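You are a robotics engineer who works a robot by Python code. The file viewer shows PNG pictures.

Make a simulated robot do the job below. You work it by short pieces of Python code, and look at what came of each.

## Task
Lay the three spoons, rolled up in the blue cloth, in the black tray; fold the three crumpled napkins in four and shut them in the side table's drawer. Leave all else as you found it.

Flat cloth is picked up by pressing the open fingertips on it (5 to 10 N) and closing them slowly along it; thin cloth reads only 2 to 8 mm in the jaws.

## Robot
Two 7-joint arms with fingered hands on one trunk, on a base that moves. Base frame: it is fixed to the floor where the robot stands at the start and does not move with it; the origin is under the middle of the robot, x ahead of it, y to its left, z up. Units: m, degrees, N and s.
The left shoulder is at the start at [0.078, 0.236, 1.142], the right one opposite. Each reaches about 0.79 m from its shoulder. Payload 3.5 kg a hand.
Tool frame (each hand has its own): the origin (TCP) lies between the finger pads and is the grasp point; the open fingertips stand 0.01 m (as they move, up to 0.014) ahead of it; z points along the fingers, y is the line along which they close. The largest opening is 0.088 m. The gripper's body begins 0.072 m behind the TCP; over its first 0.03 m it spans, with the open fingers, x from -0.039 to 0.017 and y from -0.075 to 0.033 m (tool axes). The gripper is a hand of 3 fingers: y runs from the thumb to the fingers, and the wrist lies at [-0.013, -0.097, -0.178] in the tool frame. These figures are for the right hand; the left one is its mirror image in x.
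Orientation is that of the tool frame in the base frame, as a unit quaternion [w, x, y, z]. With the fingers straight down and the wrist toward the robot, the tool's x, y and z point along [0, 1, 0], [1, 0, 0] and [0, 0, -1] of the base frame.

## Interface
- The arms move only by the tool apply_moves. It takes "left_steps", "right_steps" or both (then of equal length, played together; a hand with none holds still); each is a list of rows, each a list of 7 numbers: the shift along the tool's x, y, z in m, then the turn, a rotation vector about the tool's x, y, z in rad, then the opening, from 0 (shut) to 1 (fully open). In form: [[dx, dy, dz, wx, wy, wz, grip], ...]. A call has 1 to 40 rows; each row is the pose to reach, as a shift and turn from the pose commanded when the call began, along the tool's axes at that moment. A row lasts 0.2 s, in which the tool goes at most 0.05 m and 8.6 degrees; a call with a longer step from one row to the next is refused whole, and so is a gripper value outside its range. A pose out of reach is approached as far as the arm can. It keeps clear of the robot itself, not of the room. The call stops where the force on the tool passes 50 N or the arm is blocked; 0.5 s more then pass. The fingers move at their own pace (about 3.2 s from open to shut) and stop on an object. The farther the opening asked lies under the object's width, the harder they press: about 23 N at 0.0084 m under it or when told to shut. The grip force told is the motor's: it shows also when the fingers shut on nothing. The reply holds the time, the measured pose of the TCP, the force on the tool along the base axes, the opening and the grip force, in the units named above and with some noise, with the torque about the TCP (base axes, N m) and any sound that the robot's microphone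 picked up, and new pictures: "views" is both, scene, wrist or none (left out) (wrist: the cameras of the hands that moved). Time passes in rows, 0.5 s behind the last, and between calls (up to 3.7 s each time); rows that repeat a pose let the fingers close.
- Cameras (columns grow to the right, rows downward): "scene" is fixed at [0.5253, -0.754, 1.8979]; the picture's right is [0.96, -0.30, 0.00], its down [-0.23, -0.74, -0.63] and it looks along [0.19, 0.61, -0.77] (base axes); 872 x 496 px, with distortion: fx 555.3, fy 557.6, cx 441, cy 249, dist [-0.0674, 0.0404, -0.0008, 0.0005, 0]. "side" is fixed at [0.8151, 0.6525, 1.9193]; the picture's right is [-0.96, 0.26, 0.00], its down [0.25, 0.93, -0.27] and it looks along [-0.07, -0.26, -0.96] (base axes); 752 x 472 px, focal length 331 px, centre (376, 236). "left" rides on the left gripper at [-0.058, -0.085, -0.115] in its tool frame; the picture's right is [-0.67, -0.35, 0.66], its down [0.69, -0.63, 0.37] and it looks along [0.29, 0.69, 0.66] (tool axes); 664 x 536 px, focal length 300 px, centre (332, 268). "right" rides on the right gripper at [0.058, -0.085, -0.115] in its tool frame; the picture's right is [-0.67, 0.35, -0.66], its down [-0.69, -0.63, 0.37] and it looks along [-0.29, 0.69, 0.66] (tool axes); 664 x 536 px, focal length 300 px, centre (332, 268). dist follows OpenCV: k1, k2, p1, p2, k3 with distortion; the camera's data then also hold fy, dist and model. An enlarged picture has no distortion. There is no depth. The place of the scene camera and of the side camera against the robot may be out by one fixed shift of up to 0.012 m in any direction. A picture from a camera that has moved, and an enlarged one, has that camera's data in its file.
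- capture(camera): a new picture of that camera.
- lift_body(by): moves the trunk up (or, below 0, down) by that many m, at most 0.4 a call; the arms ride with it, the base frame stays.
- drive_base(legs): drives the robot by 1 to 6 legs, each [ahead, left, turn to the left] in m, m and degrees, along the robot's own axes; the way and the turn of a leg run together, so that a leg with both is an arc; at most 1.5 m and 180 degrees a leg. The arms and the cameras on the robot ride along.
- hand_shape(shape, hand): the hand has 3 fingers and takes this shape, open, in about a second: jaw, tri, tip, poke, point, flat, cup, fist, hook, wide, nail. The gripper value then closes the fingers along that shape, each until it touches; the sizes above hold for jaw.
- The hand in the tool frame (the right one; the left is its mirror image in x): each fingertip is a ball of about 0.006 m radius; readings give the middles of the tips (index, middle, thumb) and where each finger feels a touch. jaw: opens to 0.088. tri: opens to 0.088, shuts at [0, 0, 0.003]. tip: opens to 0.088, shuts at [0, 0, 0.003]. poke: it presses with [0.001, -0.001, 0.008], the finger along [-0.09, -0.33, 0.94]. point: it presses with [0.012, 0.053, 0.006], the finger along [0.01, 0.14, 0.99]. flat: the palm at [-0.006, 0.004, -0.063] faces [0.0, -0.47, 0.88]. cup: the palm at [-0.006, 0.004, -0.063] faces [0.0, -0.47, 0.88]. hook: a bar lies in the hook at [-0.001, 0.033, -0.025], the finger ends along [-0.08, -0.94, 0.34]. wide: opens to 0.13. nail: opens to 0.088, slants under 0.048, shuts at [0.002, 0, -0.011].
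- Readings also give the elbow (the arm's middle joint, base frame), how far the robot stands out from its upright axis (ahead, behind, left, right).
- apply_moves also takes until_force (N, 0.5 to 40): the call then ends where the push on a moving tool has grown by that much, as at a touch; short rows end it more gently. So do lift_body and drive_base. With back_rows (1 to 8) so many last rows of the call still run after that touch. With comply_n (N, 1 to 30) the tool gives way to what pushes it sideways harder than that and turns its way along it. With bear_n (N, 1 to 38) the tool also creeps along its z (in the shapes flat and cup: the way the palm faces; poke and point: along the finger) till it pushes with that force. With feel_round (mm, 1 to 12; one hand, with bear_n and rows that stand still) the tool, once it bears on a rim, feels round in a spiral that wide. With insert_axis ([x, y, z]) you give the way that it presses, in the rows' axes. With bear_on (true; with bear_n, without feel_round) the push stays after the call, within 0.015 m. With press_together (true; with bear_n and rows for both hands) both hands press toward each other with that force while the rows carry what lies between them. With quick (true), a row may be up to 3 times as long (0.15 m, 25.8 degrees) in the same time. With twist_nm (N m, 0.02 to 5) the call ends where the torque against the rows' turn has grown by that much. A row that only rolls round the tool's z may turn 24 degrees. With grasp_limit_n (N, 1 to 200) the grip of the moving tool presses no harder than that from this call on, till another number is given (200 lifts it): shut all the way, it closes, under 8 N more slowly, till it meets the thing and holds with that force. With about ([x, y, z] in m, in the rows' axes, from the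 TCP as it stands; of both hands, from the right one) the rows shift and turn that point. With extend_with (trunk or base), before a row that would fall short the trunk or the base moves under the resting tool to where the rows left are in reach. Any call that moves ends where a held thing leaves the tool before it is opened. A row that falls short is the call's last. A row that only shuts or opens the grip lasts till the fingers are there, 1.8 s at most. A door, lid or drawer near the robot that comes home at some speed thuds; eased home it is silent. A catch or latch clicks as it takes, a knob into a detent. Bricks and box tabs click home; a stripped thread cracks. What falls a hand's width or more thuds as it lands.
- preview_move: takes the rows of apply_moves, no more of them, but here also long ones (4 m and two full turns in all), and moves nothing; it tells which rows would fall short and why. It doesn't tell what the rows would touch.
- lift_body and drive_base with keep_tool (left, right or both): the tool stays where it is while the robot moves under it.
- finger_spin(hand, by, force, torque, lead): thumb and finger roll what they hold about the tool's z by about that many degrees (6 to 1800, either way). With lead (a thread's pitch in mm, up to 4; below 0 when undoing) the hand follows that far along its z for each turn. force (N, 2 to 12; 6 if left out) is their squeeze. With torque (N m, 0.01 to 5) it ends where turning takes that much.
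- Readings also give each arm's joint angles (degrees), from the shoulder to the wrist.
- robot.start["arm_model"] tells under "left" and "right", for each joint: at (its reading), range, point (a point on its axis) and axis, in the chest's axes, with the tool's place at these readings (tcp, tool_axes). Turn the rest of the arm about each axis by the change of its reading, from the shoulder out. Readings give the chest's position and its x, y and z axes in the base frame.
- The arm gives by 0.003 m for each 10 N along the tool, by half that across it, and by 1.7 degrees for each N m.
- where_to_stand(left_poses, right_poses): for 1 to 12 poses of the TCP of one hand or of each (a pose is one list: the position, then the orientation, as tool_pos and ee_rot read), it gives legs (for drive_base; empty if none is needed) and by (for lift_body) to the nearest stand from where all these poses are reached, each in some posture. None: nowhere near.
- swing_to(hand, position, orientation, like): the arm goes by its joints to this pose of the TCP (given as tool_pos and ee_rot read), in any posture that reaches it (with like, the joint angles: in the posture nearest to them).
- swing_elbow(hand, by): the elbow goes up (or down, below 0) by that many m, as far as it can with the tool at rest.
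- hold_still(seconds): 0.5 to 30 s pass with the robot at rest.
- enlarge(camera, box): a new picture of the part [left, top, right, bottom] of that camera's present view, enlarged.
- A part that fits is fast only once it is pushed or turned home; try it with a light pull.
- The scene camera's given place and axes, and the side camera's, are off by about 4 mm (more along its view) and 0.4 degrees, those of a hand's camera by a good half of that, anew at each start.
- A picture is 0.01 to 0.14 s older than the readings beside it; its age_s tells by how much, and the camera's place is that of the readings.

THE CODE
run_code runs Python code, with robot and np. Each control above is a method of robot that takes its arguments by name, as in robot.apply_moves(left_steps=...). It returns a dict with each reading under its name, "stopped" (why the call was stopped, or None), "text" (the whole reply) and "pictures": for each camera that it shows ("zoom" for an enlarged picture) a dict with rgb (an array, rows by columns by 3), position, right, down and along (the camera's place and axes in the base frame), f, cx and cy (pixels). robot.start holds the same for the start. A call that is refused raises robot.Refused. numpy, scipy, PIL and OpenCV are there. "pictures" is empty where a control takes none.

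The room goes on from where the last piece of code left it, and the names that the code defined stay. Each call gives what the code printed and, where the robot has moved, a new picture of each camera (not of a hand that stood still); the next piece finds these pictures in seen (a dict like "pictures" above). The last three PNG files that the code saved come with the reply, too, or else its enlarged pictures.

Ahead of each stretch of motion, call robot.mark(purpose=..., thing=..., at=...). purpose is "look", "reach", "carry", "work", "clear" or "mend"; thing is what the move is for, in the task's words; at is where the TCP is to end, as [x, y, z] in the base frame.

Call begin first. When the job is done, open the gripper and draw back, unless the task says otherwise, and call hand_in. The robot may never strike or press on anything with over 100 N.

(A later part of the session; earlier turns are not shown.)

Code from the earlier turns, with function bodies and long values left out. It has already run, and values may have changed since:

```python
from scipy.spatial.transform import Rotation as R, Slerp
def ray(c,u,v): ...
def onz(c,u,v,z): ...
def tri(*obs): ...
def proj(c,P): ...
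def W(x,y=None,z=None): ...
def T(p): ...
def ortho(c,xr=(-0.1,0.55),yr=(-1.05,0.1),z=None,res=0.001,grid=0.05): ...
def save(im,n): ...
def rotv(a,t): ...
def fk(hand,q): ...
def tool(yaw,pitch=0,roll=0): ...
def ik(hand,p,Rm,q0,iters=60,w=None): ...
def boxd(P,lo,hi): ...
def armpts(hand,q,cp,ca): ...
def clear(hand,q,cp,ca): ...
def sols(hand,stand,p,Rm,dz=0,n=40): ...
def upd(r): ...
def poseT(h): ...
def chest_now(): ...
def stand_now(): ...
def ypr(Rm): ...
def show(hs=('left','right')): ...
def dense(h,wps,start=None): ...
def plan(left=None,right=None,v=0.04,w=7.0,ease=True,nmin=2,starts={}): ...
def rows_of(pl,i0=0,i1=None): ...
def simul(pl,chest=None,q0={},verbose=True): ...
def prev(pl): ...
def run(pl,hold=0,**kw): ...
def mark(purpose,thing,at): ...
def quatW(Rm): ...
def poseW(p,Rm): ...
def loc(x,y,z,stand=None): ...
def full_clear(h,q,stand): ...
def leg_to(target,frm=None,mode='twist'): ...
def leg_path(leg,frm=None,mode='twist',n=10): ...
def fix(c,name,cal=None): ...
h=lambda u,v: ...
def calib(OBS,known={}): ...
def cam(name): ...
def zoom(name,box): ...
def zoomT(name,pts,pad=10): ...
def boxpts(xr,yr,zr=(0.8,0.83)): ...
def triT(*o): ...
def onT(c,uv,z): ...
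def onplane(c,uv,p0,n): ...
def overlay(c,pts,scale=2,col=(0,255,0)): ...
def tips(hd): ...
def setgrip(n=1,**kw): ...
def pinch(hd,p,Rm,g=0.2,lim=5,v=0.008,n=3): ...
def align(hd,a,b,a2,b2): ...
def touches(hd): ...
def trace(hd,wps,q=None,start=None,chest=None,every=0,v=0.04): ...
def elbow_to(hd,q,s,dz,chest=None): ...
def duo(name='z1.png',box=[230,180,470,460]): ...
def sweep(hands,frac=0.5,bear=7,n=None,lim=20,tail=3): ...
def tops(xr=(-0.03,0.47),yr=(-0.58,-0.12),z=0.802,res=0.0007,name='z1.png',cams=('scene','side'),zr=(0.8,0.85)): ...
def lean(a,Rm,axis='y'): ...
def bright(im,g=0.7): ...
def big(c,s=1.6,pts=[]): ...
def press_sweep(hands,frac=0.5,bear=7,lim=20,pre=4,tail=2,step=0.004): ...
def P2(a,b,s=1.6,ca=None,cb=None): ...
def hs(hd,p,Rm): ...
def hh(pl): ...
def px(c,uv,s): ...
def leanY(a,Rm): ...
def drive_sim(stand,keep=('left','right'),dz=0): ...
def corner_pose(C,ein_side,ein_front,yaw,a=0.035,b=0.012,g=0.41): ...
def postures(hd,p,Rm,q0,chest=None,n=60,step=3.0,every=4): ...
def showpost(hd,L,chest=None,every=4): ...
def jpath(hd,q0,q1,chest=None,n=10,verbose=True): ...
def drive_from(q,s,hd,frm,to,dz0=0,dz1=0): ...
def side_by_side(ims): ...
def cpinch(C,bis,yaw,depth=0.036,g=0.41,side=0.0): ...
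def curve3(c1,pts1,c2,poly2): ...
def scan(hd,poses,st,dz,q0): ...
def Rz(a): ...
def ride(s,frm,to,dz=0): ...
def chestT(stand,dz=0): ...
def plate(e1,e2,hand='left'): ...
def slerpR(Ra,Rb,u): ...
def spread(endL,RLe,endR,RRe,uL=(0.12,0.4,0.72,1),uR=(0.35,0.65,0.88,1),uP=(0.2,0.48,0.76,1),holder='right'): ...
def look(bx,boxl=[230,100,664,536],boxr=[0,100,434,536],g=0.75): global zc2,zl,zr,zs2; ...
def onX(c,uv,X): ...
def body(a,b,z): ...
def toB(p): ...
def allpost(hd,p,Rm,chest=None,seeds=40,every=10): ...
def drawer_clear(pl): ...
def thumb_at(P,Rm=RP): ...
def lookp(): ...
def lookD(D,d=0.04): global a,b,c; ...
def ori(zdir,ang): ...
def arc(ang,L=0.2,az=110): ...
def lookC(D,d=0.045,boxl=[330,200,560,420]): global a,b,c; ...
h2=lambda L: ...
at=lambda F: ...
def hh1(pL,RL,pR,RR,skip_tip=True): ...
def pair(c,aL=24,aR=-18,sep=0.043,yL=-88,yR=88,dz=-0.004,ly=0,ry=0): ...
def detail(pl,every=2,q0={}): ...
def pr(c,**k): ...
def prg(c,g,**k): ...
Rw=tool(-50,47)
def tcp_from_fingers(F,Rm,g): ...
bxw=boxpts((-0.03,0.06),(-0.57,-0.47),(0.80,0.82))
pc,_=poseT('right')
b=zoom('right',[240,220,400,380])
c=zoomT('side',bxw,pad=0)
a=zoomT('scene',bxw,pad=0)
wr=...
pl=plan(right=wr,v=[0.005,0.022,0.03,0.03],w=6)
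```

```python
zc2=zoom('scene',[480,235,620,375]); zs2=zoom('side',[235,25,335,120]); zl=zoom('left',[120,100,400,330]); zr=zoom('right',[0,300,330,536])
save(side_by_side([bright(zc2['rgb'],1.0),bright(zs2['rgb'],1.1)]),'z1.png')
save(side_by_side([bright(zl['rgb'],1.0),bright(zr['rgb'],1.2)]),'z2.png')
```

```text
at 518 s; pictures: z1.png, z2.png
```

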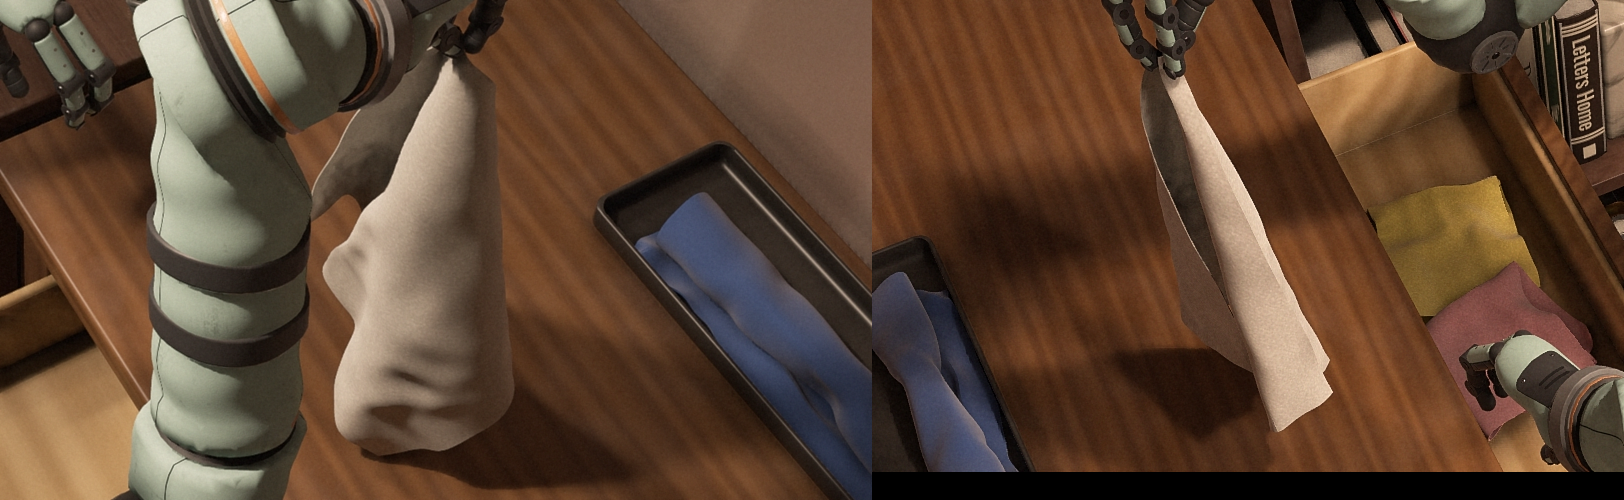

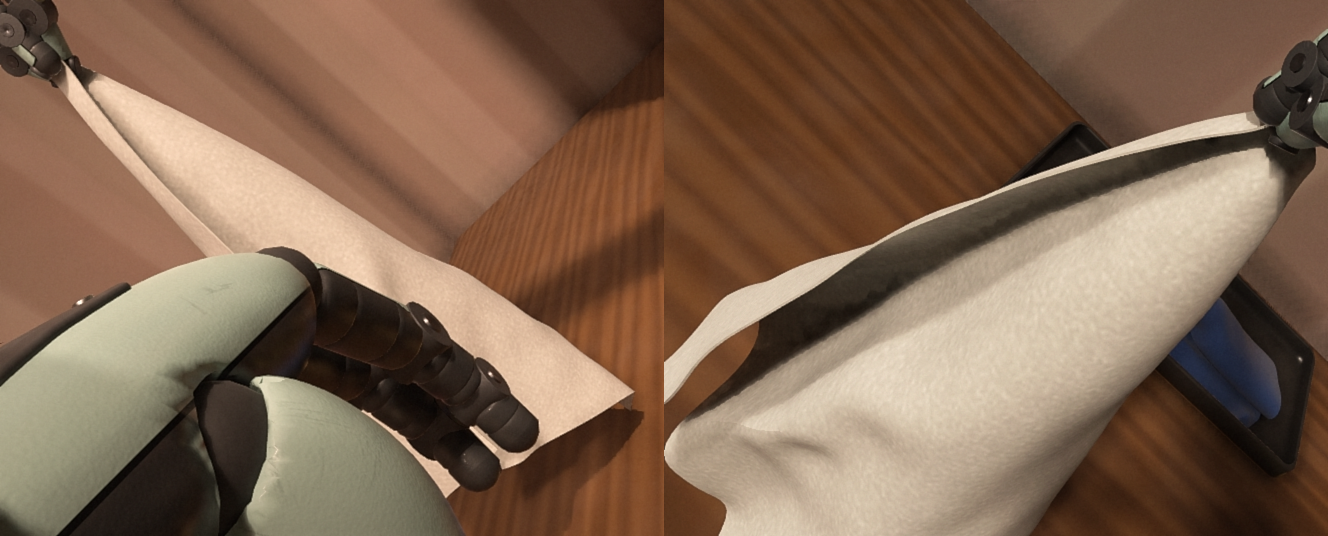

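```python
HP=poseT('right')[0]
for s_ in ((461,392),(405,432),(457,362)):
    for nm,o in (('scene',(zc2,312,220)),('left a',(zl,635,392)),('left b',(zl,503,468)),('left c',(zl,447,497)),('scene b',(zc2,323,265))):
        p,e=triT((zs2,*s_),o)
        if max(e)<0.008: print(s_,nm,p.round(3),np.round(e,4),'d',np.linalg.norm(p-HP).round(3))
E=curve3(zr,[(560,138),(450,163),(330,197),(210,245),(96,320),(40,365),(2,402)],zs2,[(300,82),(318,100),(345,150),(375,205),(400,270),(430,330),(461,392)])
print(E.round(3),np.linalg.norm(E-HP,axis=1).round(3))
E=curve3(zr,[(560,138),(450,163),(330,197),(210,245),(96,320),(40,365),(2,402)],zs2,[(298,82),(315,150),(335,215),(355,290),(385,370),(405,432)])
print(E.round(3),np.linalg.norm(E-HP,axis=1).round(3))
z3=zoom('side',[275,70,320,115]); z4=zoom('scene',[505,262,565,322])
save(side_by_side([bright(z4['rgb'],0.9),bright(z3['rgb'],1.2)]),'z1.png')
```

```text
(461, 392) scene [ 0.107 -0.21   0.909] [0.0064 0.0064] d 0.243
(461, 392) left b [ 0.102 -0.211  0.897] [0.0041 0.0041] d 0.256
(461, 392) scene b [ 0.105 -0.228  0.887] [0.0069 0.0069] d 0.262
(405, 432) left c [ 0.148 -0.211  0.892] [0.0037 0.0037] d 0.26
(457, 362) scene [ 0.101 -0.219  0.927] [0.0049 0.0049] d 0.225
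(457, 362) left a [ 0.083 -0.304  0.824] [0.0018 0.0018] d 0.325
(457, 362) scene b [ 0.098 -0.238  0.905] [0.0054 0.0054] d 0.243
[[ 0.123 -0.267  1.123]
 [ 0.118 -0.253  1.097]
 [ 0.114 -0.239  1.067]
 [ 0.112 -0.227  1.026]
 [ 0.108 -0.221  0.977]
 [ 0.106 -0.219  0.95 ]
 [ 0.103 -0.22   0.928]] [0.022 0.051 0.085 0.127 0.176 0.202 0.224]
[[ 0.13  -0.268  1.118]
 [ 0.135 -0.255  1.082]
 [ 0.14  -0.24   1.036]
 [ 0.145 -0.224  0.976]
 [ 0.148 -0.215  0.899]
 [ 0.144 -0.216  0.875]
 [ 0.139 -0.22   0.865]] [0.026 0.064 0.114 0.175 0.253 0.275 0.283]
at 518 s; pictures: z1.png
```

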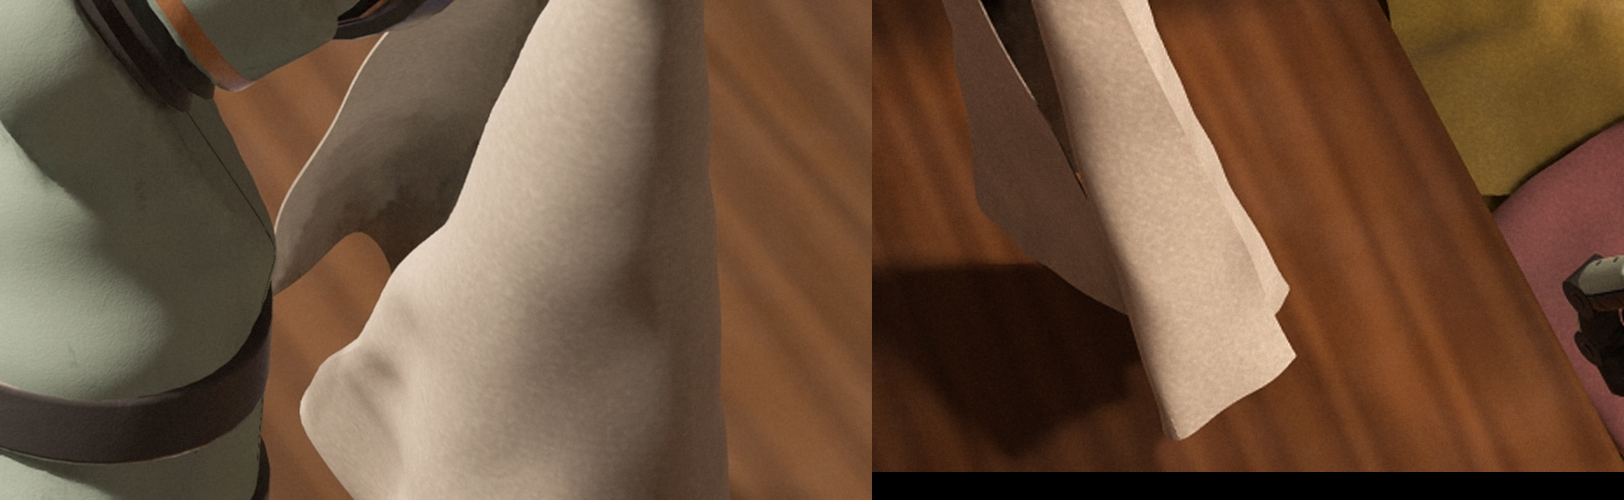

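```python
D=np.array([0.104,-0.213,0.905])
e1=np.array([0.1,-0.08,0.99]); 
pL,RL=poseT('left')
for ang,dn in ((0,-0.1),(-15,-0.1),(-15,0.15),(-30,-0.1)):
    e2=np.array([np.cos(np.radians(ang)),np.sin(np.radians(ang)),dn]); Rp=plate(e1,e2,'left')
    Gp=D+0.015*e1+0.015*Rp[:,2]; pre=Gp-0.055*Rp[:,2]
    wl=[(pL+(pre-pL)*0.5+[-0.01,0.01,0],slerpR(RL,Rp,0.55),0.35),(pre,Rp,0.3),(Gp,Rp,0.3)]
    pl=plan(left=wl,v=0.03,w=7.5); print(ang,dn,'turn',np.degrees(R.from_matrix(RL.T@Rp).magnitude()).round(0)); hh(pl); res=simul(pl); drawer_clear(pl)
detail(pl,3)
```

```text
0 -0.1 turn 149.0
hand-hand 0.151 lowest body {'left': 0.86}
left rows 24 bad [19, 20, 21, 22, 23, 24] {'book': 0.38, 'table': 0.02, 'wall': 0.369, 'thermos': 0.319} q end [  36.  -21.  -21.   63.  -71. -103.  170.] elb [-0.23 -0.05  0.89] max dq 27.0
drawer/table clearance {'left': 0.08}
-15 -0.1 turn 139.0
hand-hand 0.156 lowest body {'left': 0.868}
left rows 22 bad [19, 20, 21, 22] {'book': 0.4, 'table': 0.038, 'wall': 0.398, 'thermos': 0.319} q end [ 25. -21. -29.  78. -72. -80. 170.] elb [-0.27 -0.04  0.87] max dq 33.0
drawer/table clearance {'left': 0.084}
-15 0.15 turn 141.0
hand-hand 0.184 lowest body {'left': 0.813}
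left rows 23 bad [15, 16] {'book': 0.374, 'table': 0.029, 'wall': 0.409, 'thermos': 0.319} q end [ 29. -21. -32.  69.  52.  85. -25.] elb [-0.26 -0.04  0.88] max dq 34.0
drawer/table clearance {'left': 0.044}
-30 -0.1 turn 130.0
hand-hand 0.163 lowest body {'left': 0.871}
left rows 21 bad [] {'book': 0.424, 'table': 0.062, 'wall': 0.409, 'thermos': 0.319} q end [ 19. -21. -30.  90. -68. -59. 165.] elb [-0.3  -0.03  0.86] max dq 30.0
drawer/table clearance {'left': 0.086}
l 0 [-0.    -0.089  0.959] [ 70.  76. -67. 131.  79. -29.  22.] ok elb [-0.13  0.33  1.14] wr [-0.04  0.06  1.09] 0.617 0.184
l 3 [ 0.003 -0.096  0.955] [ 52.  72. -54. 134.  52. -28.  49.] ok elb [-0.16  0.34  1.08] wr [-0.06  0.07  1.06] 0.62 0.169
l 6 [ 0.01  -0.108  0.95 ] [ 29.  56. -37. 135.  30. -36.  68.] ok elb [-0.2   0.31  0.97] wr [-0.09  0.06  1.02] 0.613 0.149
l 9 [ 0.02  -0.124  0.944] [ 14.  33. -30. 134.  12. -41.  76.] ok elb [-0.27  0.24  0.87] wr [-0.12  0.02  0.98] 0.594 0.127
l 12 [ 0.031 -0.141  0.938] [  3.   7. -28. 129.  -9. -36.  80.] ok elb [-0.35  0.12  0.83] wr [-0.14 -0.03  0.95] 0.552 0.112
l 15 [ 0.044 -0.162  0.932] [ -9. -21. -27. 119. -36. -22.  87.] ok elb [-0.41 -0.02  0.86] wr [-0.15 -0.1   0.93] 0.506 0.098
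l 18 [ 0.067 -0.19   0.925] [  2. -21. -34. 105. -71. -49. 152.] ok elb [-0.37 -0.02  0.85] wr [-0.14 -0.18  0.93] 0.458 0.086
l 21 [ 0.118 -0.222  0.918] [ 19. -21. -30.  90. -68. -59. 165.] ok elb [-0.3  -0.03  0.86] wr [-0.08 -0.22  0.92] 0.424 0.062
at 518 s; pictures: none, as the robot has not moved
```

```python
for rot,dev in ((-40,-10),(-50,-10),(-60,-10)):
    HP2=np.array([0.11,-0.265,1.15]); Q=R.from_euler('z',rot,degrees=True).as_matrix()
    D2=HP2+Q@(D-HP); ang=rot+dev
    e2=np.array([np.cos(np.radians(ang)),np.sin(np.radians(ang)),-0.15]); Rp=plate(Q@e1,e2,'left')
    Gp=D2+0.015*Q@e1+0.015*Rp[:,2]; pre=Gp-0.06*Rp[:,2]
    wl=[(pL+(pre-pL)*0.5+[0,0.01,0],slerpR(RL,Rp,0.55),0.35),(pre,Rp,0.3),(Gp,Rp,0.3)]
    wr=[((HP+HP2)/2,tool(10+rot*0.6,26),0),(HP2,tool(10+rot,26),0),(HP2,tool(10+rot,26),0)]
    pl=plan(left=wl,right=wr,v=0.03,w=7.5); print(rot,'D2',D2.round(3),'turn',np.degrees(R.from_matrix(RL.T@Rp).magnitude()).round(0)); hh(pl); res=simul(pl); drawer_clear(pl)
detail(pl,4)
```

```text
-40 D2 [ 0.131 -0.204  0.911] turn 115.0
hand-hand 0.149 lowest body {'left': 0.882, 'right': 1.137}
left rows 19 bad [] {'book': 0.474, 'table': 0.067, 'wall': 0.375, 'thermos': 0.315} q end [ 17. -21. -16.  98. -33. -31. 111.] elb [-0.3  -0.03  0.86] max dq 10.0
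right rows 19 bad [] {'book': 0.234, 'table': 0.158, 'wall': 0.373, 'thermos': 0.414} q end [  72.   -6.  -11.  107.   31. -161.   96.] elb [-0.11 -0.3   1.01] max dq 3.0
drawer/table clearance {'left': 0.09, 'right': 0.337}
-50 D2 [ 0.141 -0.209  0.911] turn 108.0
hand-hand 0.149 lowest body {'left': 0.882, 'right': 1.137}
left rows 18 bad [] {'book': 0.492, 'table': 0.067, 'wall': 0.357, 'thermos': 0.306} q end [ 21. -16. -14.  97.  -5. -30.  89.] elb [-0.28 -0.    0.85] max dq 9.0
right rows 18 bad [] {'book': 0.234, 'table': 0.158, 'wall': 0.373, 'thermos': 0.392} q end [  74.  -10.  -10.  100.   20. -162.   99.] elb [-0.11 -0.28  1.02] max dq 4.0
drawer/table clearance {'left': 0.084, 'right': 0.337}
-60 D2 [ 0.15  -0.215  0.911] turn 102.0
hand-hand 0.149 lowest body {'left': 0.882, 'right': 1.137}
left rows 18 bad [] {'book': 0.509, 'table': 0.064, 'wall': 0.339, 'thermos': 0.289} q end [ 27.  -4. -17.  94.  14. -31.  85.] elb [-0.23  0.04  0.85] max dq 8.0
right rows 18 bad [] {'book': 0.234, 'table': 0.158, 'wall': 0.368, 'thermos': 0.372} q end [  76.  -14.   -7.   93.    9. -162.  103.] elb [-0.12 -0.25  1.02] max dq 5.0
drawer/table clearance {'left': 0.082, 'right': 0.337}
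l 0 [-0.    -0.089  0.959] [ 70.  76. -67. 131.  79. -29.  22.] ok elb [-0.13  0.33  1.14] wr [-0.04  0.06  1.09] 0.617 0.184
l 4 [ 0.026 -0.099  0.954] [ 56.  72. -58. 126.  65. -21.  41.] ok elb [-0.15  0.33  1.09] wr [-0.03  0.07  1.05] 0.622 0.164
l 8 [ 0.061 -0.118  0.947] [ 36.  54. -38. 120.  49. -25.  64.] ok elb [-0.18  0.3   0.97] wr [-0.02  0.06  1.  ] 0.616 0.131
l 12 [ 0.101 -0.142  0.94 ] [ 25.  28. -25. 114.  36. -33.  78.] ok elb [-0.22  0.21  0.88] wr [-0.02  0.02  0.96] 0.595 0.097
l 16 [ 0.143 -0.192  0.93 ] [ 24.   1. -17. 102.  20. -34.  86.] ok elb [-0.24  0.08  0.84] wr [-0.01 -0.06  0.94] 0.545 0.072
l 18 [ 0.155 -0.231  0.924] [ 27.  -4. -17.  94.  14. -31.  85.] ok elb [-0.23  0.04  0.85] wr [ 0.   -0.1   0.93] 0.509 0.064
r 0 [ 0.127 -0.273  1.144] [  66.   12.   -4.  116.   61. -133.   65.] ok elb [-0.1 -0.4  1. ] wr [-0.03 -0.31  1.26] 0.234 0.158
r 4 [ 0.124 -0.271  1.145] [  68.    7.   -8.  115.   51. -144.   79.] ok elb [-0.1  -0.37  1.  ] wr [-0.04 -0.27  1.26] 0.258 0.159
r 8 [ 0.119 -0.269  1.147] [  71.   -1.  -11.  109.   37. -156.   91.] ok elb [-0.1  -0.32  1.01] wr [-0.04 -0.22  1.26] 0.258 0.165
r 12 [ 0.113 -0.266  1.149] [  74.   -8.  -10.  101.   23. -162.   99.] ok elb [-0.11 -0.28  1.01] wr [-0.02 -0.17  1.27] 0.258 0.176
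r 16 [ 0.11  -0.265  1.15 ] [  76.  -14.   -7.   93.    9. -162.  103.] ok elb [-0.12 -0.25  1.02] wr [-0.01 -0.15  1.27] 0.258 0.189
r 18 [ 0.11  -0.265  1.15 ] [  76.  -14.   -7.   93.    9. -162.  103.] ok elb [-0.12 -0.25  1.02] wr [-0.01 -0.15  1.27] 0.258 0.189
at 518 s; pictures: none, as the robot has not moved
```

```python
def cand(rot,dev,dip,roll,pit=36,HP2=np.array([0.12,-0.255,1.155])):
    Q=R.from_euler('z',rot,degrees=True).as_matrix(); D2=HP2+Q@(D-HP); ang=rot+dev
    e2=np.array([np.cos(np.radians(ang)),np.sin(np.radians(ang)),-np.tan(np.radians(dip))]); Rp=plate(np.array([0,0,1.]),e2,'left')@R.from_euler('z',roll,degrees=True).as_matrix()
    h=np.array([np.cos(np.radians(rot)),np.sin(np.radians(rot)),0])
    Gp=D2+0.015*Q@e1+0.015*h; pre=Gp-0.06*Rp[:,2]
    wl=[(pL+(pre-pL)*0.5+[0,0.01,0],slerpR(RL,Rp,0.55),0.35),(pre,Rp,0.35),(Gp,Rp,0.35)]
    wr=[((HP+HP2)/2,tool(10+rot*0.6,(26+pit)/2),0),(HP2,tool(10+rot,pit),0),(HP2,tool(10+rot,pit),0)]
    return wl,wr,D2,Rp
for k in ((-50,-10,22,0),(-50,-10,22,-15),(-50,-10,22,15),(-60,-10,22,0),(-60,-10,22,-15)):
    wl,wr,D2,Rp=cand(*k); pl=plan(left=wl,right=wr,v=0.03,w=7.5); print(k,'D2',D2.round(3),'y',Rp[:,1].round(2)); hh(pl); res=simul(pl)
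```

```text
(-50, -10, 22, 0) D2 [ 0.151 -0.199  0.916] y [ 0.87  0.5  -0.  ]
hand-hand 0.105 lowest body {'left': 0.924, 'right': 1.137}
left rows 18 bad [] {'book': 0.491, 'table': 0.103, 'wall': 0.342, 'thermos': 0.305} q end [ 35.   4. -27. 101.   3. -63. 123.] elb [-0.19  0.08  0.87] max dq 10.0
right rows 18 bad [] {'book': 0.234, 'table': 0.157, 'wall': 0.373, 'thermos': 0.374} q end [  73.   -4.  -20.  100.   17. -156.  101.] elb [-0.1  -0.3   1.01] max dq 3.0
(-50, -10, 22, -15) D2 [ 0.151 -0.199  0.916] y [ 0.79  0.57 -0.24]
hand-hand 0.085 lowest body {'left': 0.915, 'right': 1.137}
left rows 20 bad [] {'book': 0.497, 'table': 0.11, 'wall': 0.34, 'thermos': 0.305} q end [ 40.   7. -30. 102.  14. -79. 143.] elb [-0.16  0.08  0.88] max dq 10.0
right rows 20 bad [] {'book': 0.234, 'table': 0.157, 'wall': 0.373, 'thermos': 0.374} q end [  73.   -4.  -20.  100.   17. -156.  101.] elb [-0.1  -0.3   1.01] max dq 3.0
(-50, -10, 22, 15) D2 [ 0.151 -0.199  0.916] y [0.88 0.4  0.24]
hand-hand 0.131 lowest body {'left': 0.913, 'right': 1.137}
left rows 17 bad [] {'book': 0.49, 'table': 0.09, 'wall': 0.343, 'thermos': 0.303} q end [ 31.   2. -24. 100.  -3. -46. 101.] elb [-0.21  0.07  0.86] max dq 10.0
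right rows 17 bad [] {'book': 0.234, 'table': 0.157, 'wall': 0.373, 'thermos': 0.374} q end [  73.   -4.  -20.  100.   17. -156.  102.] elb [-0.1  -0.3   1.01] max dq 4.0
(-60, -10, 22, 0) D2 [ 0.16  -0.205  0.916] y [0.94 0.34 0.  ]
hand-hand 0.105 lowest body {'left': 0.924, 'right': 1.137}
left rows 17 bad [] {'book': 0.505, 'table': 0.094, 'wall': 0.324, 'thermos': 0.28} q end [ 39.  12. -29.  98.  16. -55. 116.] elb [-0.16  0.11  0.88] max dq 9.0
right rows 17 bad [] {'book': 0.234, 'table': 0.158, 'wall': 0.365, 'thermos': 0.351} q end [  76.   -8.  -18.   92.   11. -161.  108.] elb [-0.11 -0.28  1.02] max dq 4.0
(-60, -10, 22, -15) D2 [ 0.16  -0.205  0.916] y [ 0.87  0.42 -0.24]
hand-hand 0.085 lowest body {'left': 0.915, 'right': 1.137}
left rows 19 bad [] {'book': 0.508, 'table': 0.105, 'wall': 0.322, 'thermos': 0.28} q end [ 45.  16. -33.  99.  25. -69. 137.] elb [-0.13  0.12  0.91] max dq 9.0
right rows 19 bad [] {'book': 0.234, 'table': 0.158, 'wall': 0.365, 'thermos': 0.351} q end [  76.   -8.  -18.   92.   11. -161.  108.] elb [-0.11 -0.28  1.02] max dq 4.0
at 518 s; pictures: none, as the robot has not moved
```

```python
wl,wr,D2,Rp=cand(-55,-13,22,-4,pit=38)
pl=plan(left=wl[:2],right=wr[:2],v=0.03,w=6.5); hh(pl); simul(pl)
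mark('reach','white napkin: second corner',wl[2][0])
run(pl,hold=3); show()
lookC(D2+[0,0,0.01],d=0.05,boxl=[280,150,560,400])
```

```text
hand-hand 0.096 lowest body {'left': 0.944, 'right': 1.137}
left rows 18 bad [] {'book': 0.552, 'table': 0.116, 'wall': 0.35, 'thermos': 0.289} q end [ 35.  18. -26. 112.  24. -68. 122.] elb [-0.18  0.15  0.88] max dq 8.0
right rows 18 bad [] {'book': 0.234, 'table': 0.157, 'wall': 0.371, 'thermos': 0.361} q end [  74.   -5.  -21.   96.   13. -157.  104.] elb [-0.1  -0.3   1.01] max dq 3.0
t 522.6 stand [-0.421 -0.14  -4.7  ] stopped None
left [ 0.1433 -0.1643  0.9536] ypr [ 23.5  -3.6 -67.7] w 0.031 gf 0.1 F [-3.2  0.4 -3.3] q [34, 18, -25, 113, 24, -69, 121] elb [-0.18  0.14  0.88] {'book': 0.553, 'table': 0.118, 'wall': 0.354, 'thermos': 0.291}
right [ 0.1203 -0.255   1.1552] ypr [-44.9  38.   -0.1] w 0.0 gf 12.7 F [-0.6 -2.4 -2.6] q [75, -4, -22, 97, 20, -164, 111] elb [-0.1  -0.3   1.02] {'book': 0.258, 'table': 0.177, 'wall': 0.374, 'thermos': 0.363}
  | left joints allow a turn about the tool's z of: [320.0, -60.0]
  | right joints allow a turn about the tool's z of: [20.0, -180.0]
at 525 s; pictures: scene, right, left, side, z1.png, z2.png
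```

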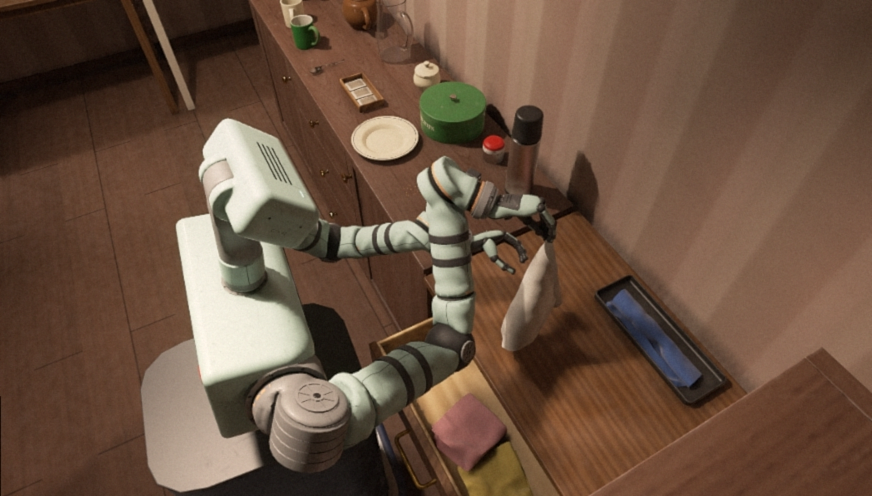

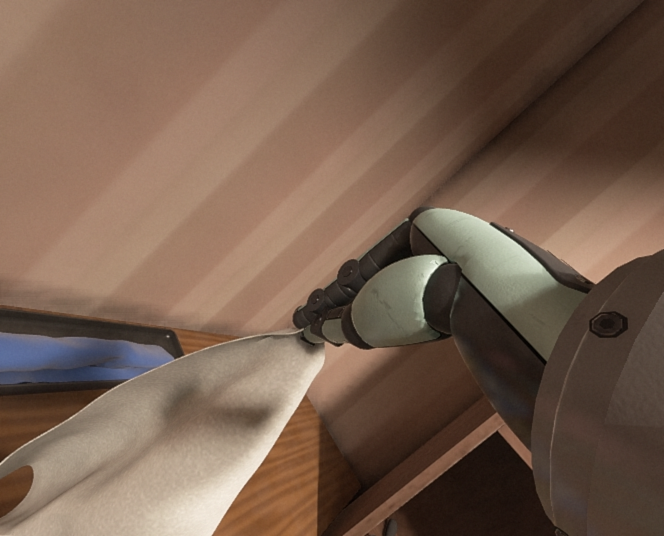

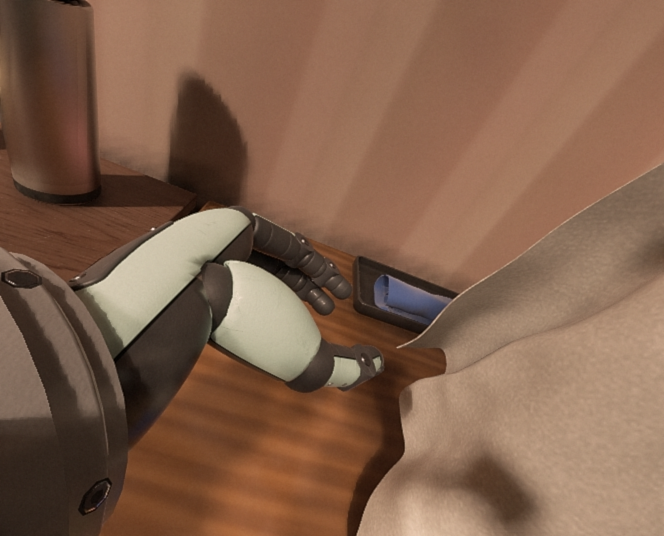

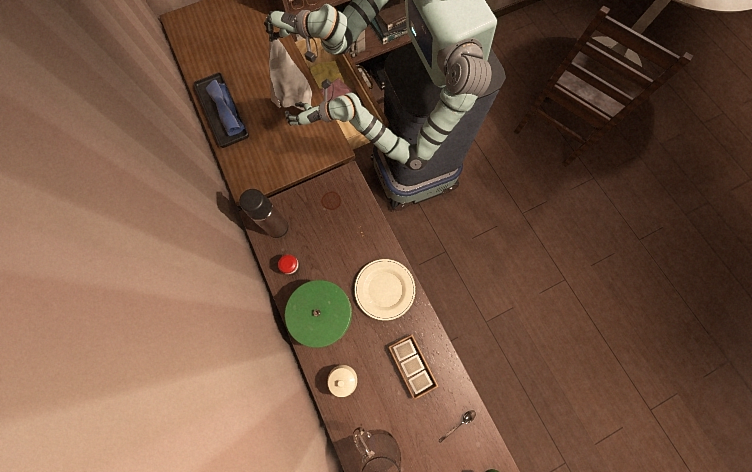

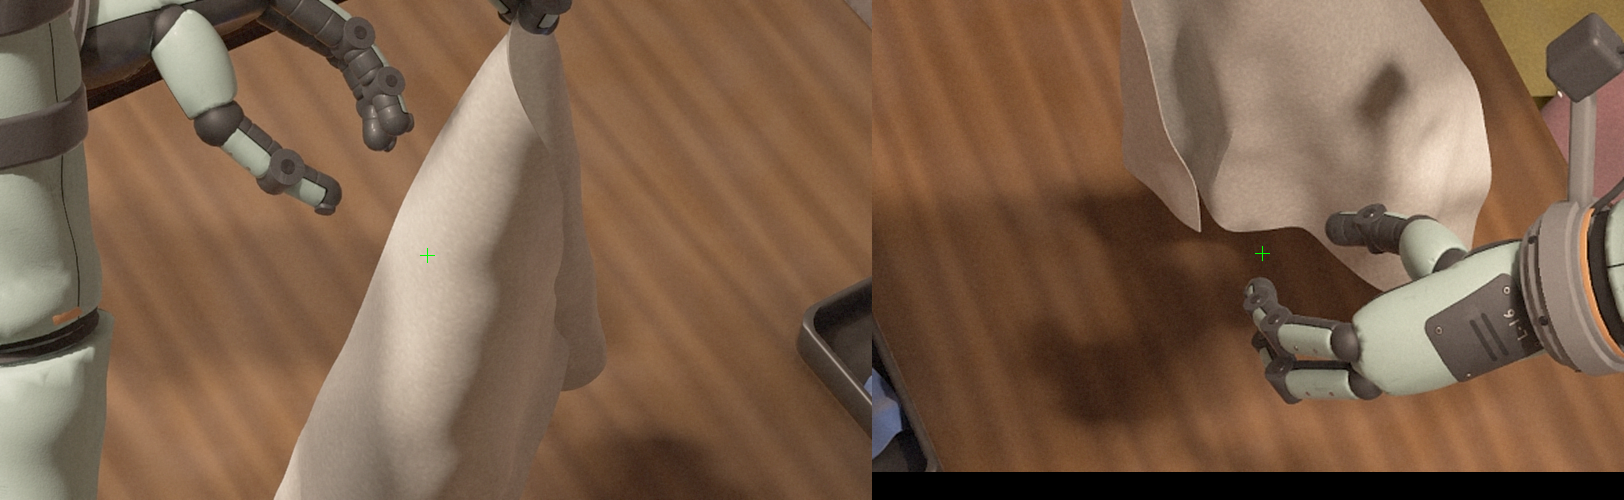

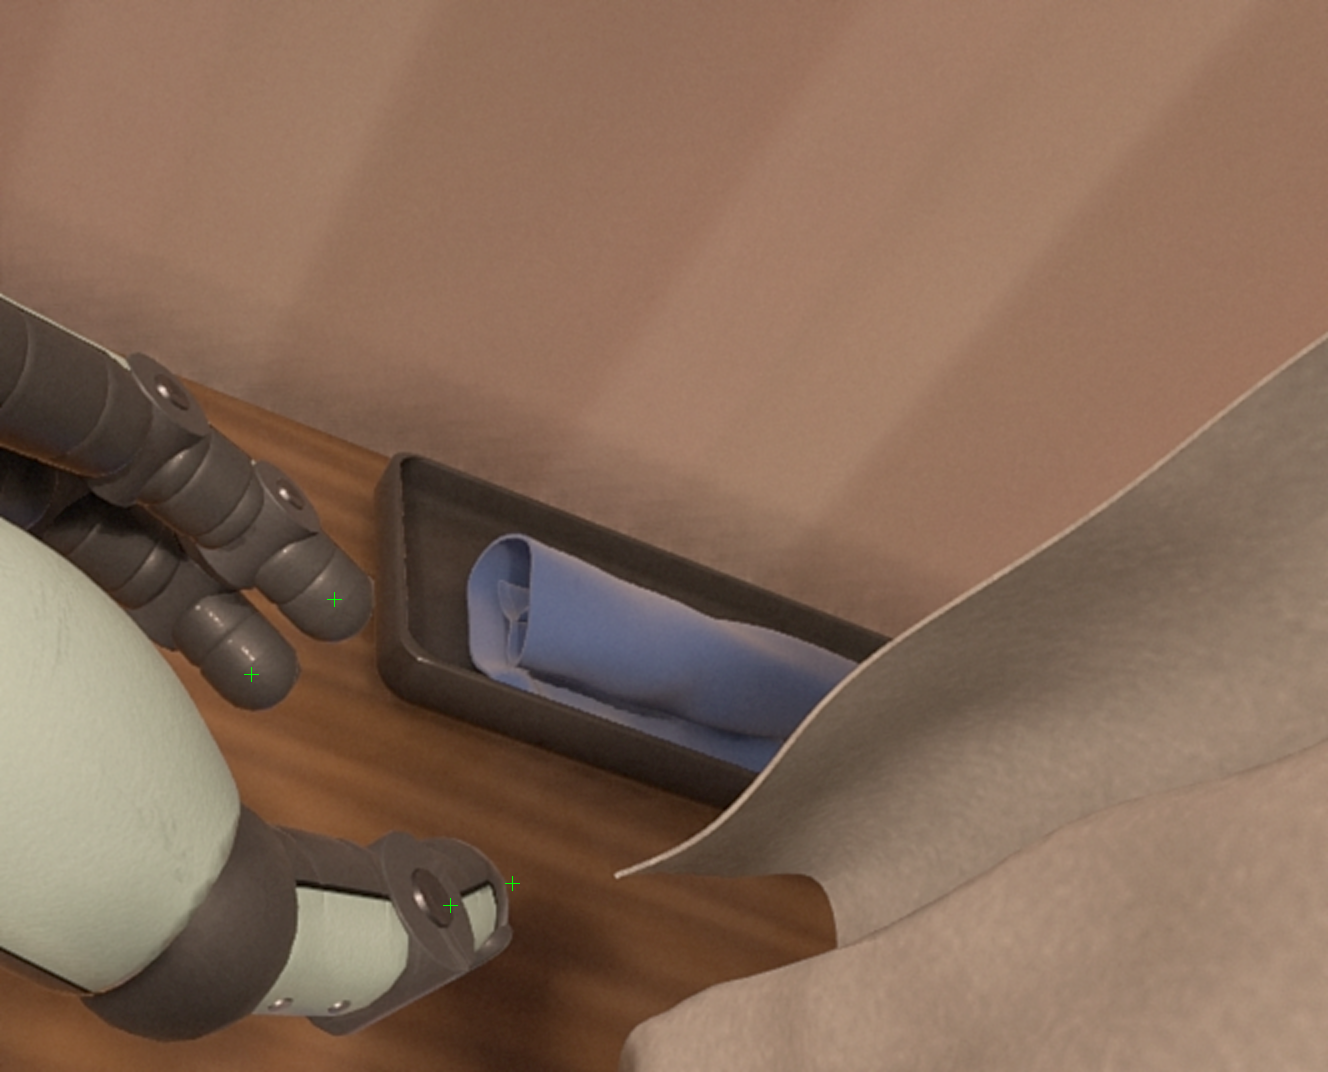

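```python
D,e=triT((c,328,232),(b,*h2([(616,876)])[0])); print(D.round(4),e, np.linalg.norm(D-poseT('right')[0]))
E1=curve3(b,h2([(680,847),(740,797),(800,727),(900,635),(1100,512),(1320,340)]),c,[(328,232),(327,205),(320,178),(305,152),(293,120),(283,80),(270,30),(260,0)])
print(E1.round(3))
E2=curve3(b,h2([(680,875),(750,875),(810,876),(832,910)]),c,[(328,232),(305,215),(280,192),(255,168),(250,150)])
print(E2.round(3))
print('bump',triT((c,365,230),(b,*h2([(622,1060)])[0])))
b_=zoom('left',[280,150,560,400]); print(np.abs(b_['rgb'].astype(float)-b['rgb']).mean())
```

```text
[ 0.175  -0.2305  0.9152] [0.0013, 0.0013] 0.247353488027471
[[ 0.172 -0.232  0.928]
 [ 0.17  -0.232  0.944]
 [ 0.17  -0.232  0.959]
 [ 0.17  -0.233  0.979]
 [ 0.166 -0.238  1.007]
 [ 0.164 -0.24   1.035]]
[[ 0.18  -0.243  0.915]
 [ 0.185 -0.258  0.915]
 [ 0.19  -0.272  0.915]
 [ 0.191 -0.283  0.907]]
bump (array([ 0.1592, -0.244 ,  0.891 ]), [0.0017, 0.0017])
3.8647313133129533
at 526 s; pictures: 1121_zoom.png
```

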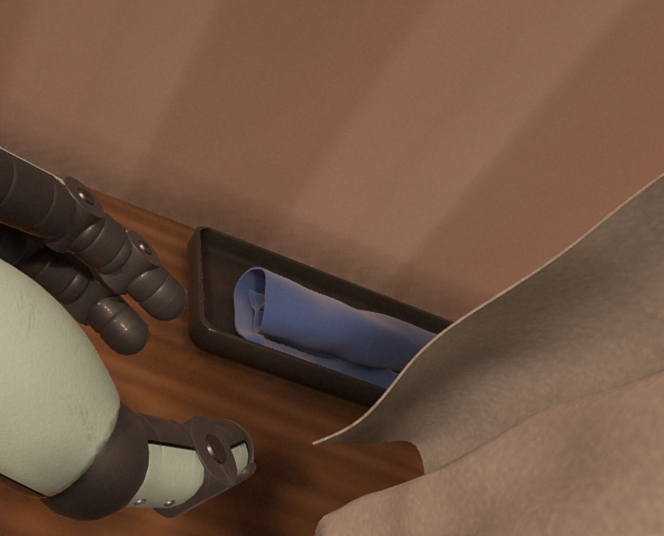

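```python
Gp=np.array([0.1775,-0.2445,0.930]); y_=Rp[:,1]; z_=Rp[:,2]
t1=Gp+0.0095*y_-0.002*z_
pl=plan(left=[(t1-0.035*z_,Rp,0.27),(t1,Rp,0.25)],v=[0.018,0.008],w=4); hh(pl); simul(pl)
run(pl); show()
lookC(Gp,d=0.04,boxl=[280,220,480,400])
```

```text
hand-hand 0.087 lowest body {'left': 0.921}
left rows 9 bad [] {'book': 0.487, 'table': 0.095, 'wall': 0.308, 'thermos': 0.29} q end [ 44.   8. -29.  92.  14. -58. 122.] elb [-0.15  0.08  0.89] max dq 4.0
t 528.4 stand [-0.421 -0.14  -4.7  ] stopped None
left [ 0.1855 -0.2394  0.9308] ypr [ 23.4  -3.7 -68.5] w 0.022 gf 0.1 F [-1.3  0.5 -2.7] q [46, 13, -34, 94, 14, -58, 129] elb [-0.14  0.1   0.9 ] {'book': 0.488, 'table': 0.098, 'wall': 0.311, 'thermos': 0.316}
right [ 0.1203 -0.2553  1.1552] ypr [-44.9  37.9  -0.1] w 0.0 gf 12.9 F [-1.  -2.8 -3. ] q [75, -4, -22, 97, 20, -164, 111] elb [-0.1  -0.3   1.02] {'book': 0.258, 'table': 0.177, 'wall': 0.374, 'thermos': 0.364}
  | left joints allow a turn about the tool's z of: [330.0, -70.0]
at 529 s; pictures: scene, left, side, z1.png, z2.png
```

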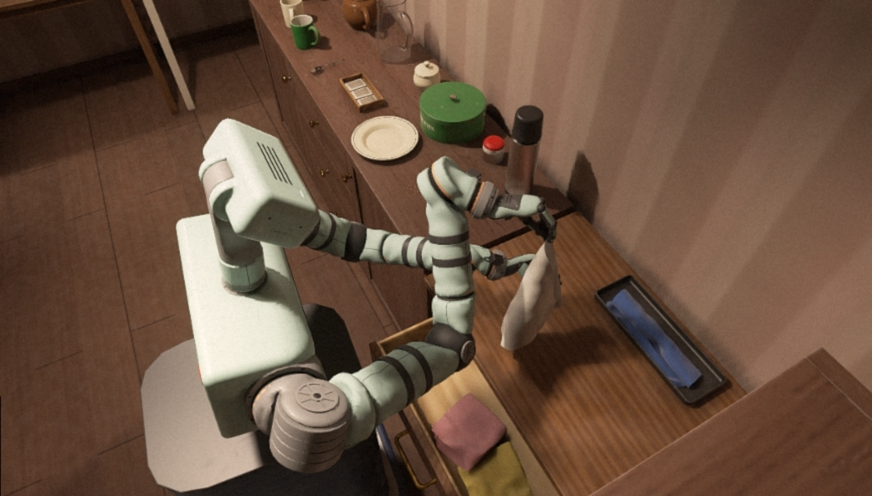

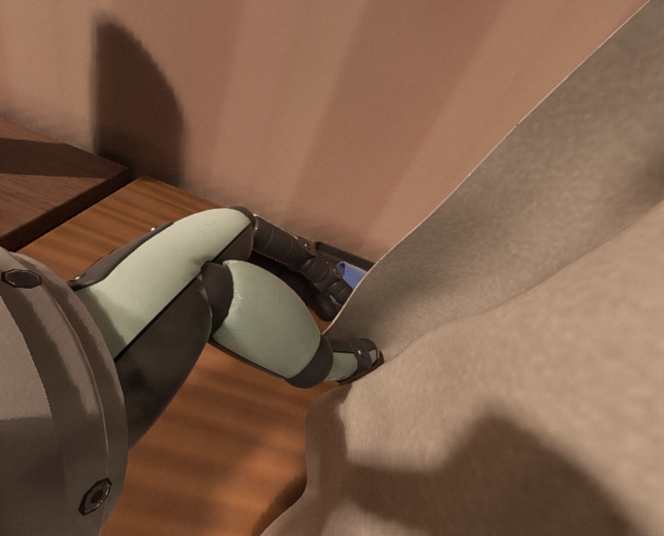

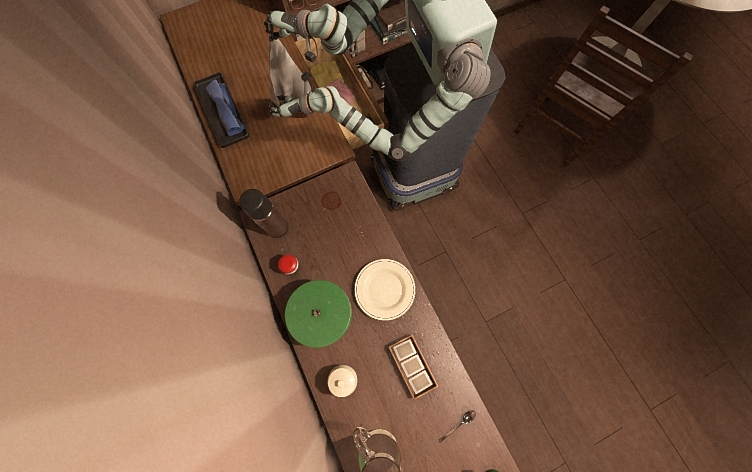

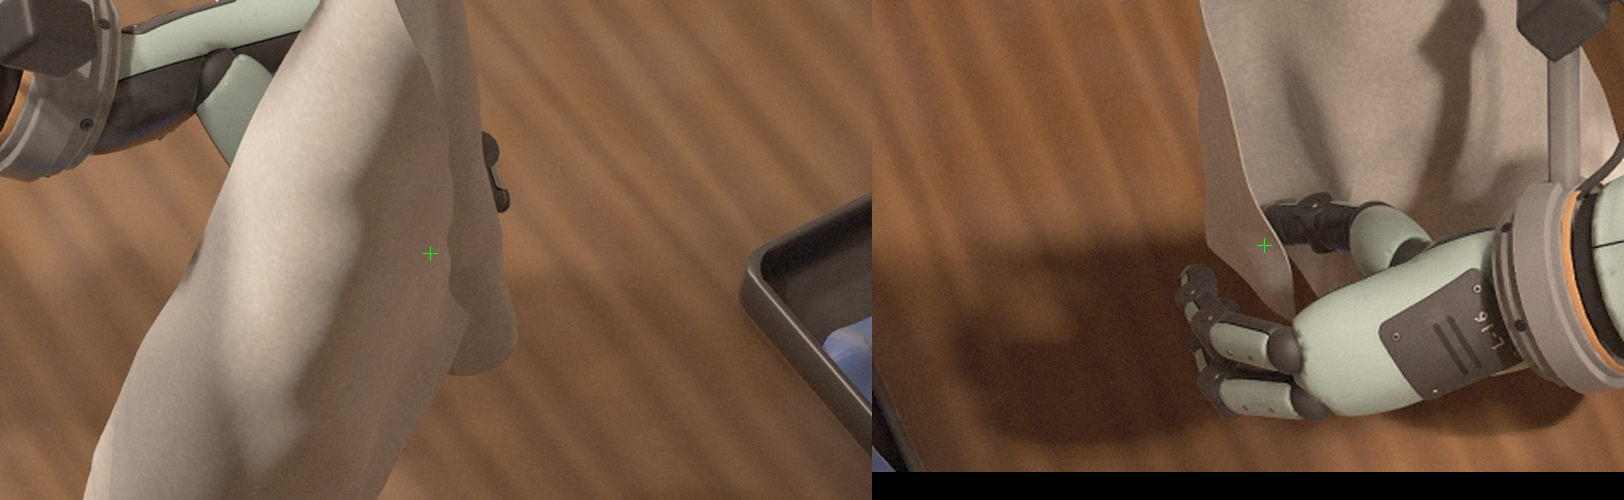

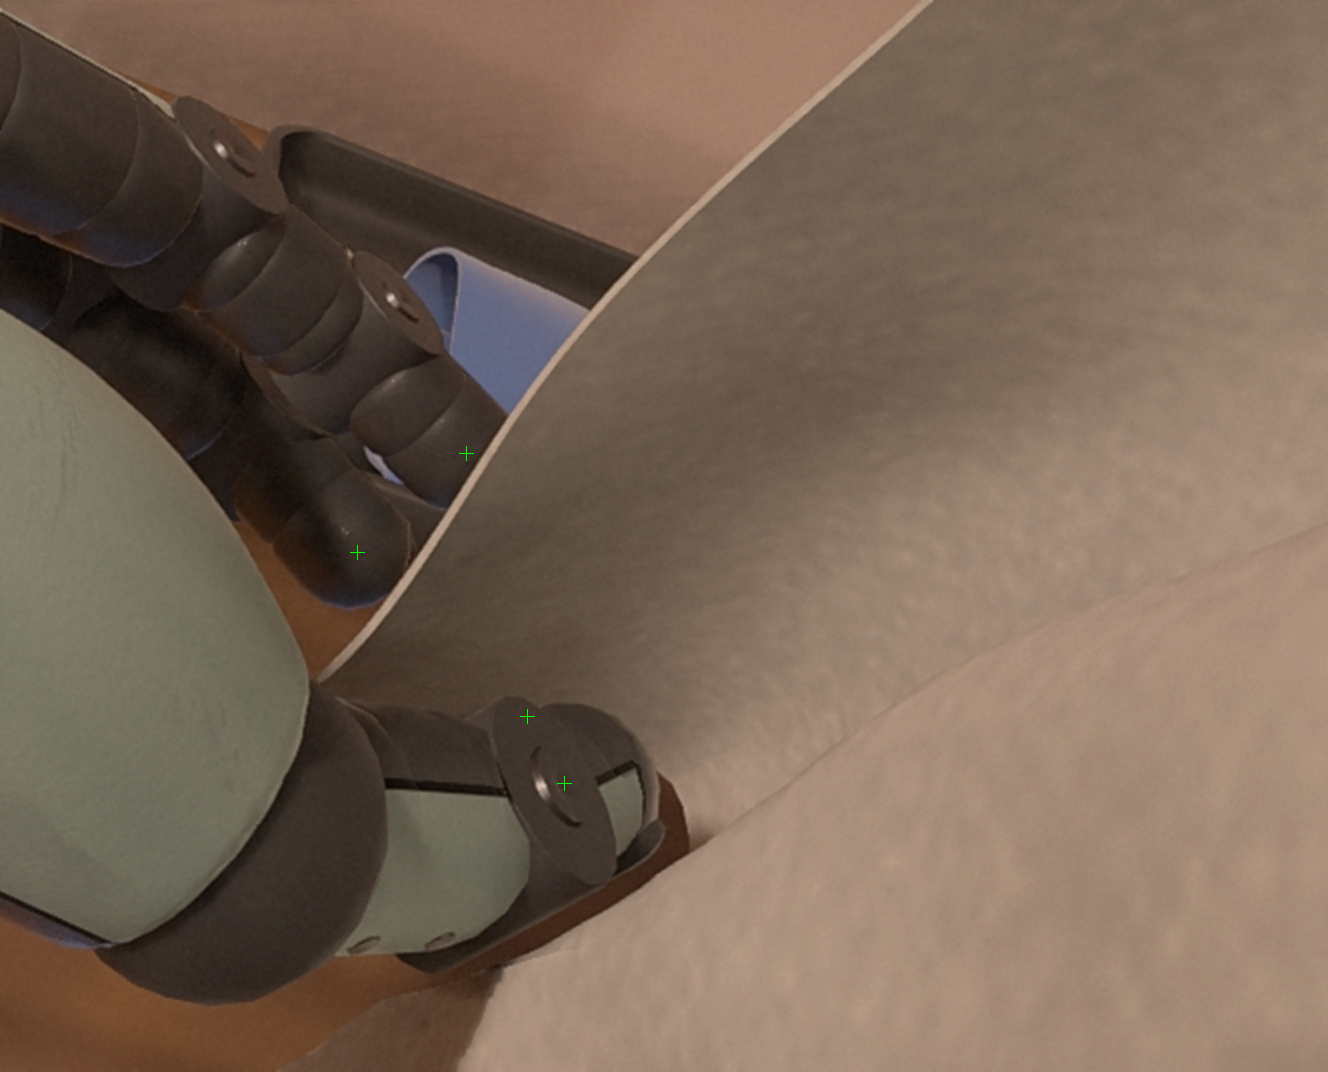

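```python
pc,_=poseT('left')
pl=plan(left=[(pc-0.008*Rp[:,1],Rp,0.0)],v=0.002,w=4,ease=False); run(pl,hold=4,grasp_limit_n=13); show()
lookC(Gp,d=0.04,boxl=[280,220,480,400])
print('grip distance',np.linalg.norm(poseT('left')[0]-poseT('right')[0]))
RLs=tool(-12,26,10); RRs=tool(12,26,28)
eL=np.array([0.075,-0.075,1.088]); eR=np.array([0.075,-0.29,1.088])
wl,wr=spread(eL,RLs,eR,RRs,uL=(0.15,0.42,0.72,1),uR=(0.35,0.65,0.88,1))
pl=plan(left=wl,right=wr,v=0.03,w=6); hh(pl); res=simul(pl); detail(pl,4)
```

```text
t 531.2 stand [-0.421 -0.14  -4.7  ] stopped None
left [ 0.1784 -0.243   0.9309] ypr [ 23.5  -3.7 -67.7] w 0.0 gf 12.9 F [-0.4  0.2 -3.1] q [45, 12, -34, 95, 14, -61, 129] elb [-0.14  0.09  0.9 ] {'book': 0.481, 'table': 0.099, 'wall': 0.318, 'thermos': 0.324}
right [ 0.1203 -0.2552  1.1551] ypr [-44.9  37.9  -0.1] w 0.0 gf 13.2 F [-0.9 -2.8 -3.2] q [75, -4, -22, 97, 20, -164, 111] elb [-0.1  -0.3   1.02] {'book': 0.258, 'table': 0.177, 'wall': 0.374, 'thermos': 0.364}
  | left joints allow a turn about the tool's z of: [330.0, -70.0]
grip distance 0.23192960138800744
hand-hand 0.088 lowest body {'left': 0.922, 'right': 1.078}
left rows 18 bad [] {'book': 0.481, 'table': 0.098, 'wall': 0.315, 'thermos': 0.276} q end [  70.   38.  -36.  132.   82. -150.  117.] elb [-0.05  0.18  1.05] max dq 9.0
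right rows 18 bad [] {'book': 0.183, 'table': 0.141, 'wall': 0.37, 'thermos': 0.361} q end [  46.   17.    8.  125.   82. -112.   60.] elb [-0.17 -0.45  0.92] max dq 5.0
l 0 [ 0.178 -0.243  0.931] [ 45.  12. -34.  93.  14. -60. 129.] ok elb [-0.14  0.09  0.9 ] wr [ 0.03 -0.12  0.99] 0.481 0.098
l 4 [ 0.17  -0.201  0.933] [ 44.  19. -34. 101.  21. -67. 124.] ok elb [-0.14  0.13  0.91] wr [ 0.02 -0.09  1.01] 0.507 0.105
l 8 [ 0.147 -0.132  0.956] [ 45.  31. -34. 115.  34. -82. 116.] ok elb [-0.13  0.19  0.93] wr [-0.   -0.04  1.05] 0.544 0.122
l 12 [ 0.116 -0.083  1.008] [  52.   40.  -32.  127.   50. -107.  110.] ok elb [-0.1   0.22  0.98] wr [-0.04 -0.02  1.12] 0.559 0.143
l 16 [ 0.085 -0.075  1.068] [  65.   39.  -35.  132.   71. -138.  112.] ok elb [-0.06  0.19  1.03] wr [-0.08 -0.05  1.19] 0.544 0.174
l 18 [ 0.075 -0.075  1.088] [  70.   38.  -36.  132.   82. -150.  117.] ok elb [-0.05  0.18  1.05] wr [-0.09 -0.06  1.2 ] 0.54 0.192
r 0 [ 0.12  -0.255  1.155] [  74.   -3.  -22.   96.   19. -162.  110.] ok elb [-0.1  -0.3   1.02] wr [-0.02 -0.13  1.24] 0.258 0.176
r 4 [ 0.114 -0.26   1.146] [  69.    2.  -19.  112.   33. -154.  101.] ok elb [-0.1  -0.34  1.  ] wr [-0.05 -0.2   1.24] 0.257 0.159
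r 8 [ 0.102 -0.269  1.129] [  61.   10.  -10.  124.   52. -139.   89.] ok elb [-0.12 -0.39  0.97] wr [-0.07 -0.29  1.23] 0.24 0.143
r 12 [ 0.09  -0.279  1.11 ] [  53.   16.   -0.  127.   67. -122.   75.] ok elb [-0.14 -0.44  0.94] wr [-0.07 -0.36  1.21] 0.199 0.142
r 16 [ 0.078 -0.287  1.093] [  48.   17.    6.  126.   78. -114.   63.] ok elb [-0.16 -0.45  0.93] wr [-0.06 -0.4   1.19] 0.185 0.146
r 18 [ 0.075 -0.29   1.088] [  46.   17.    8.  125.   82. -112.   60.] ok elb [-0.17 -0.45  0.92] wr [-0.06 -0.41  1.18] 0.183 0.149
at 531 s; pictures: scene, left, side, z1.png, z2.png
```

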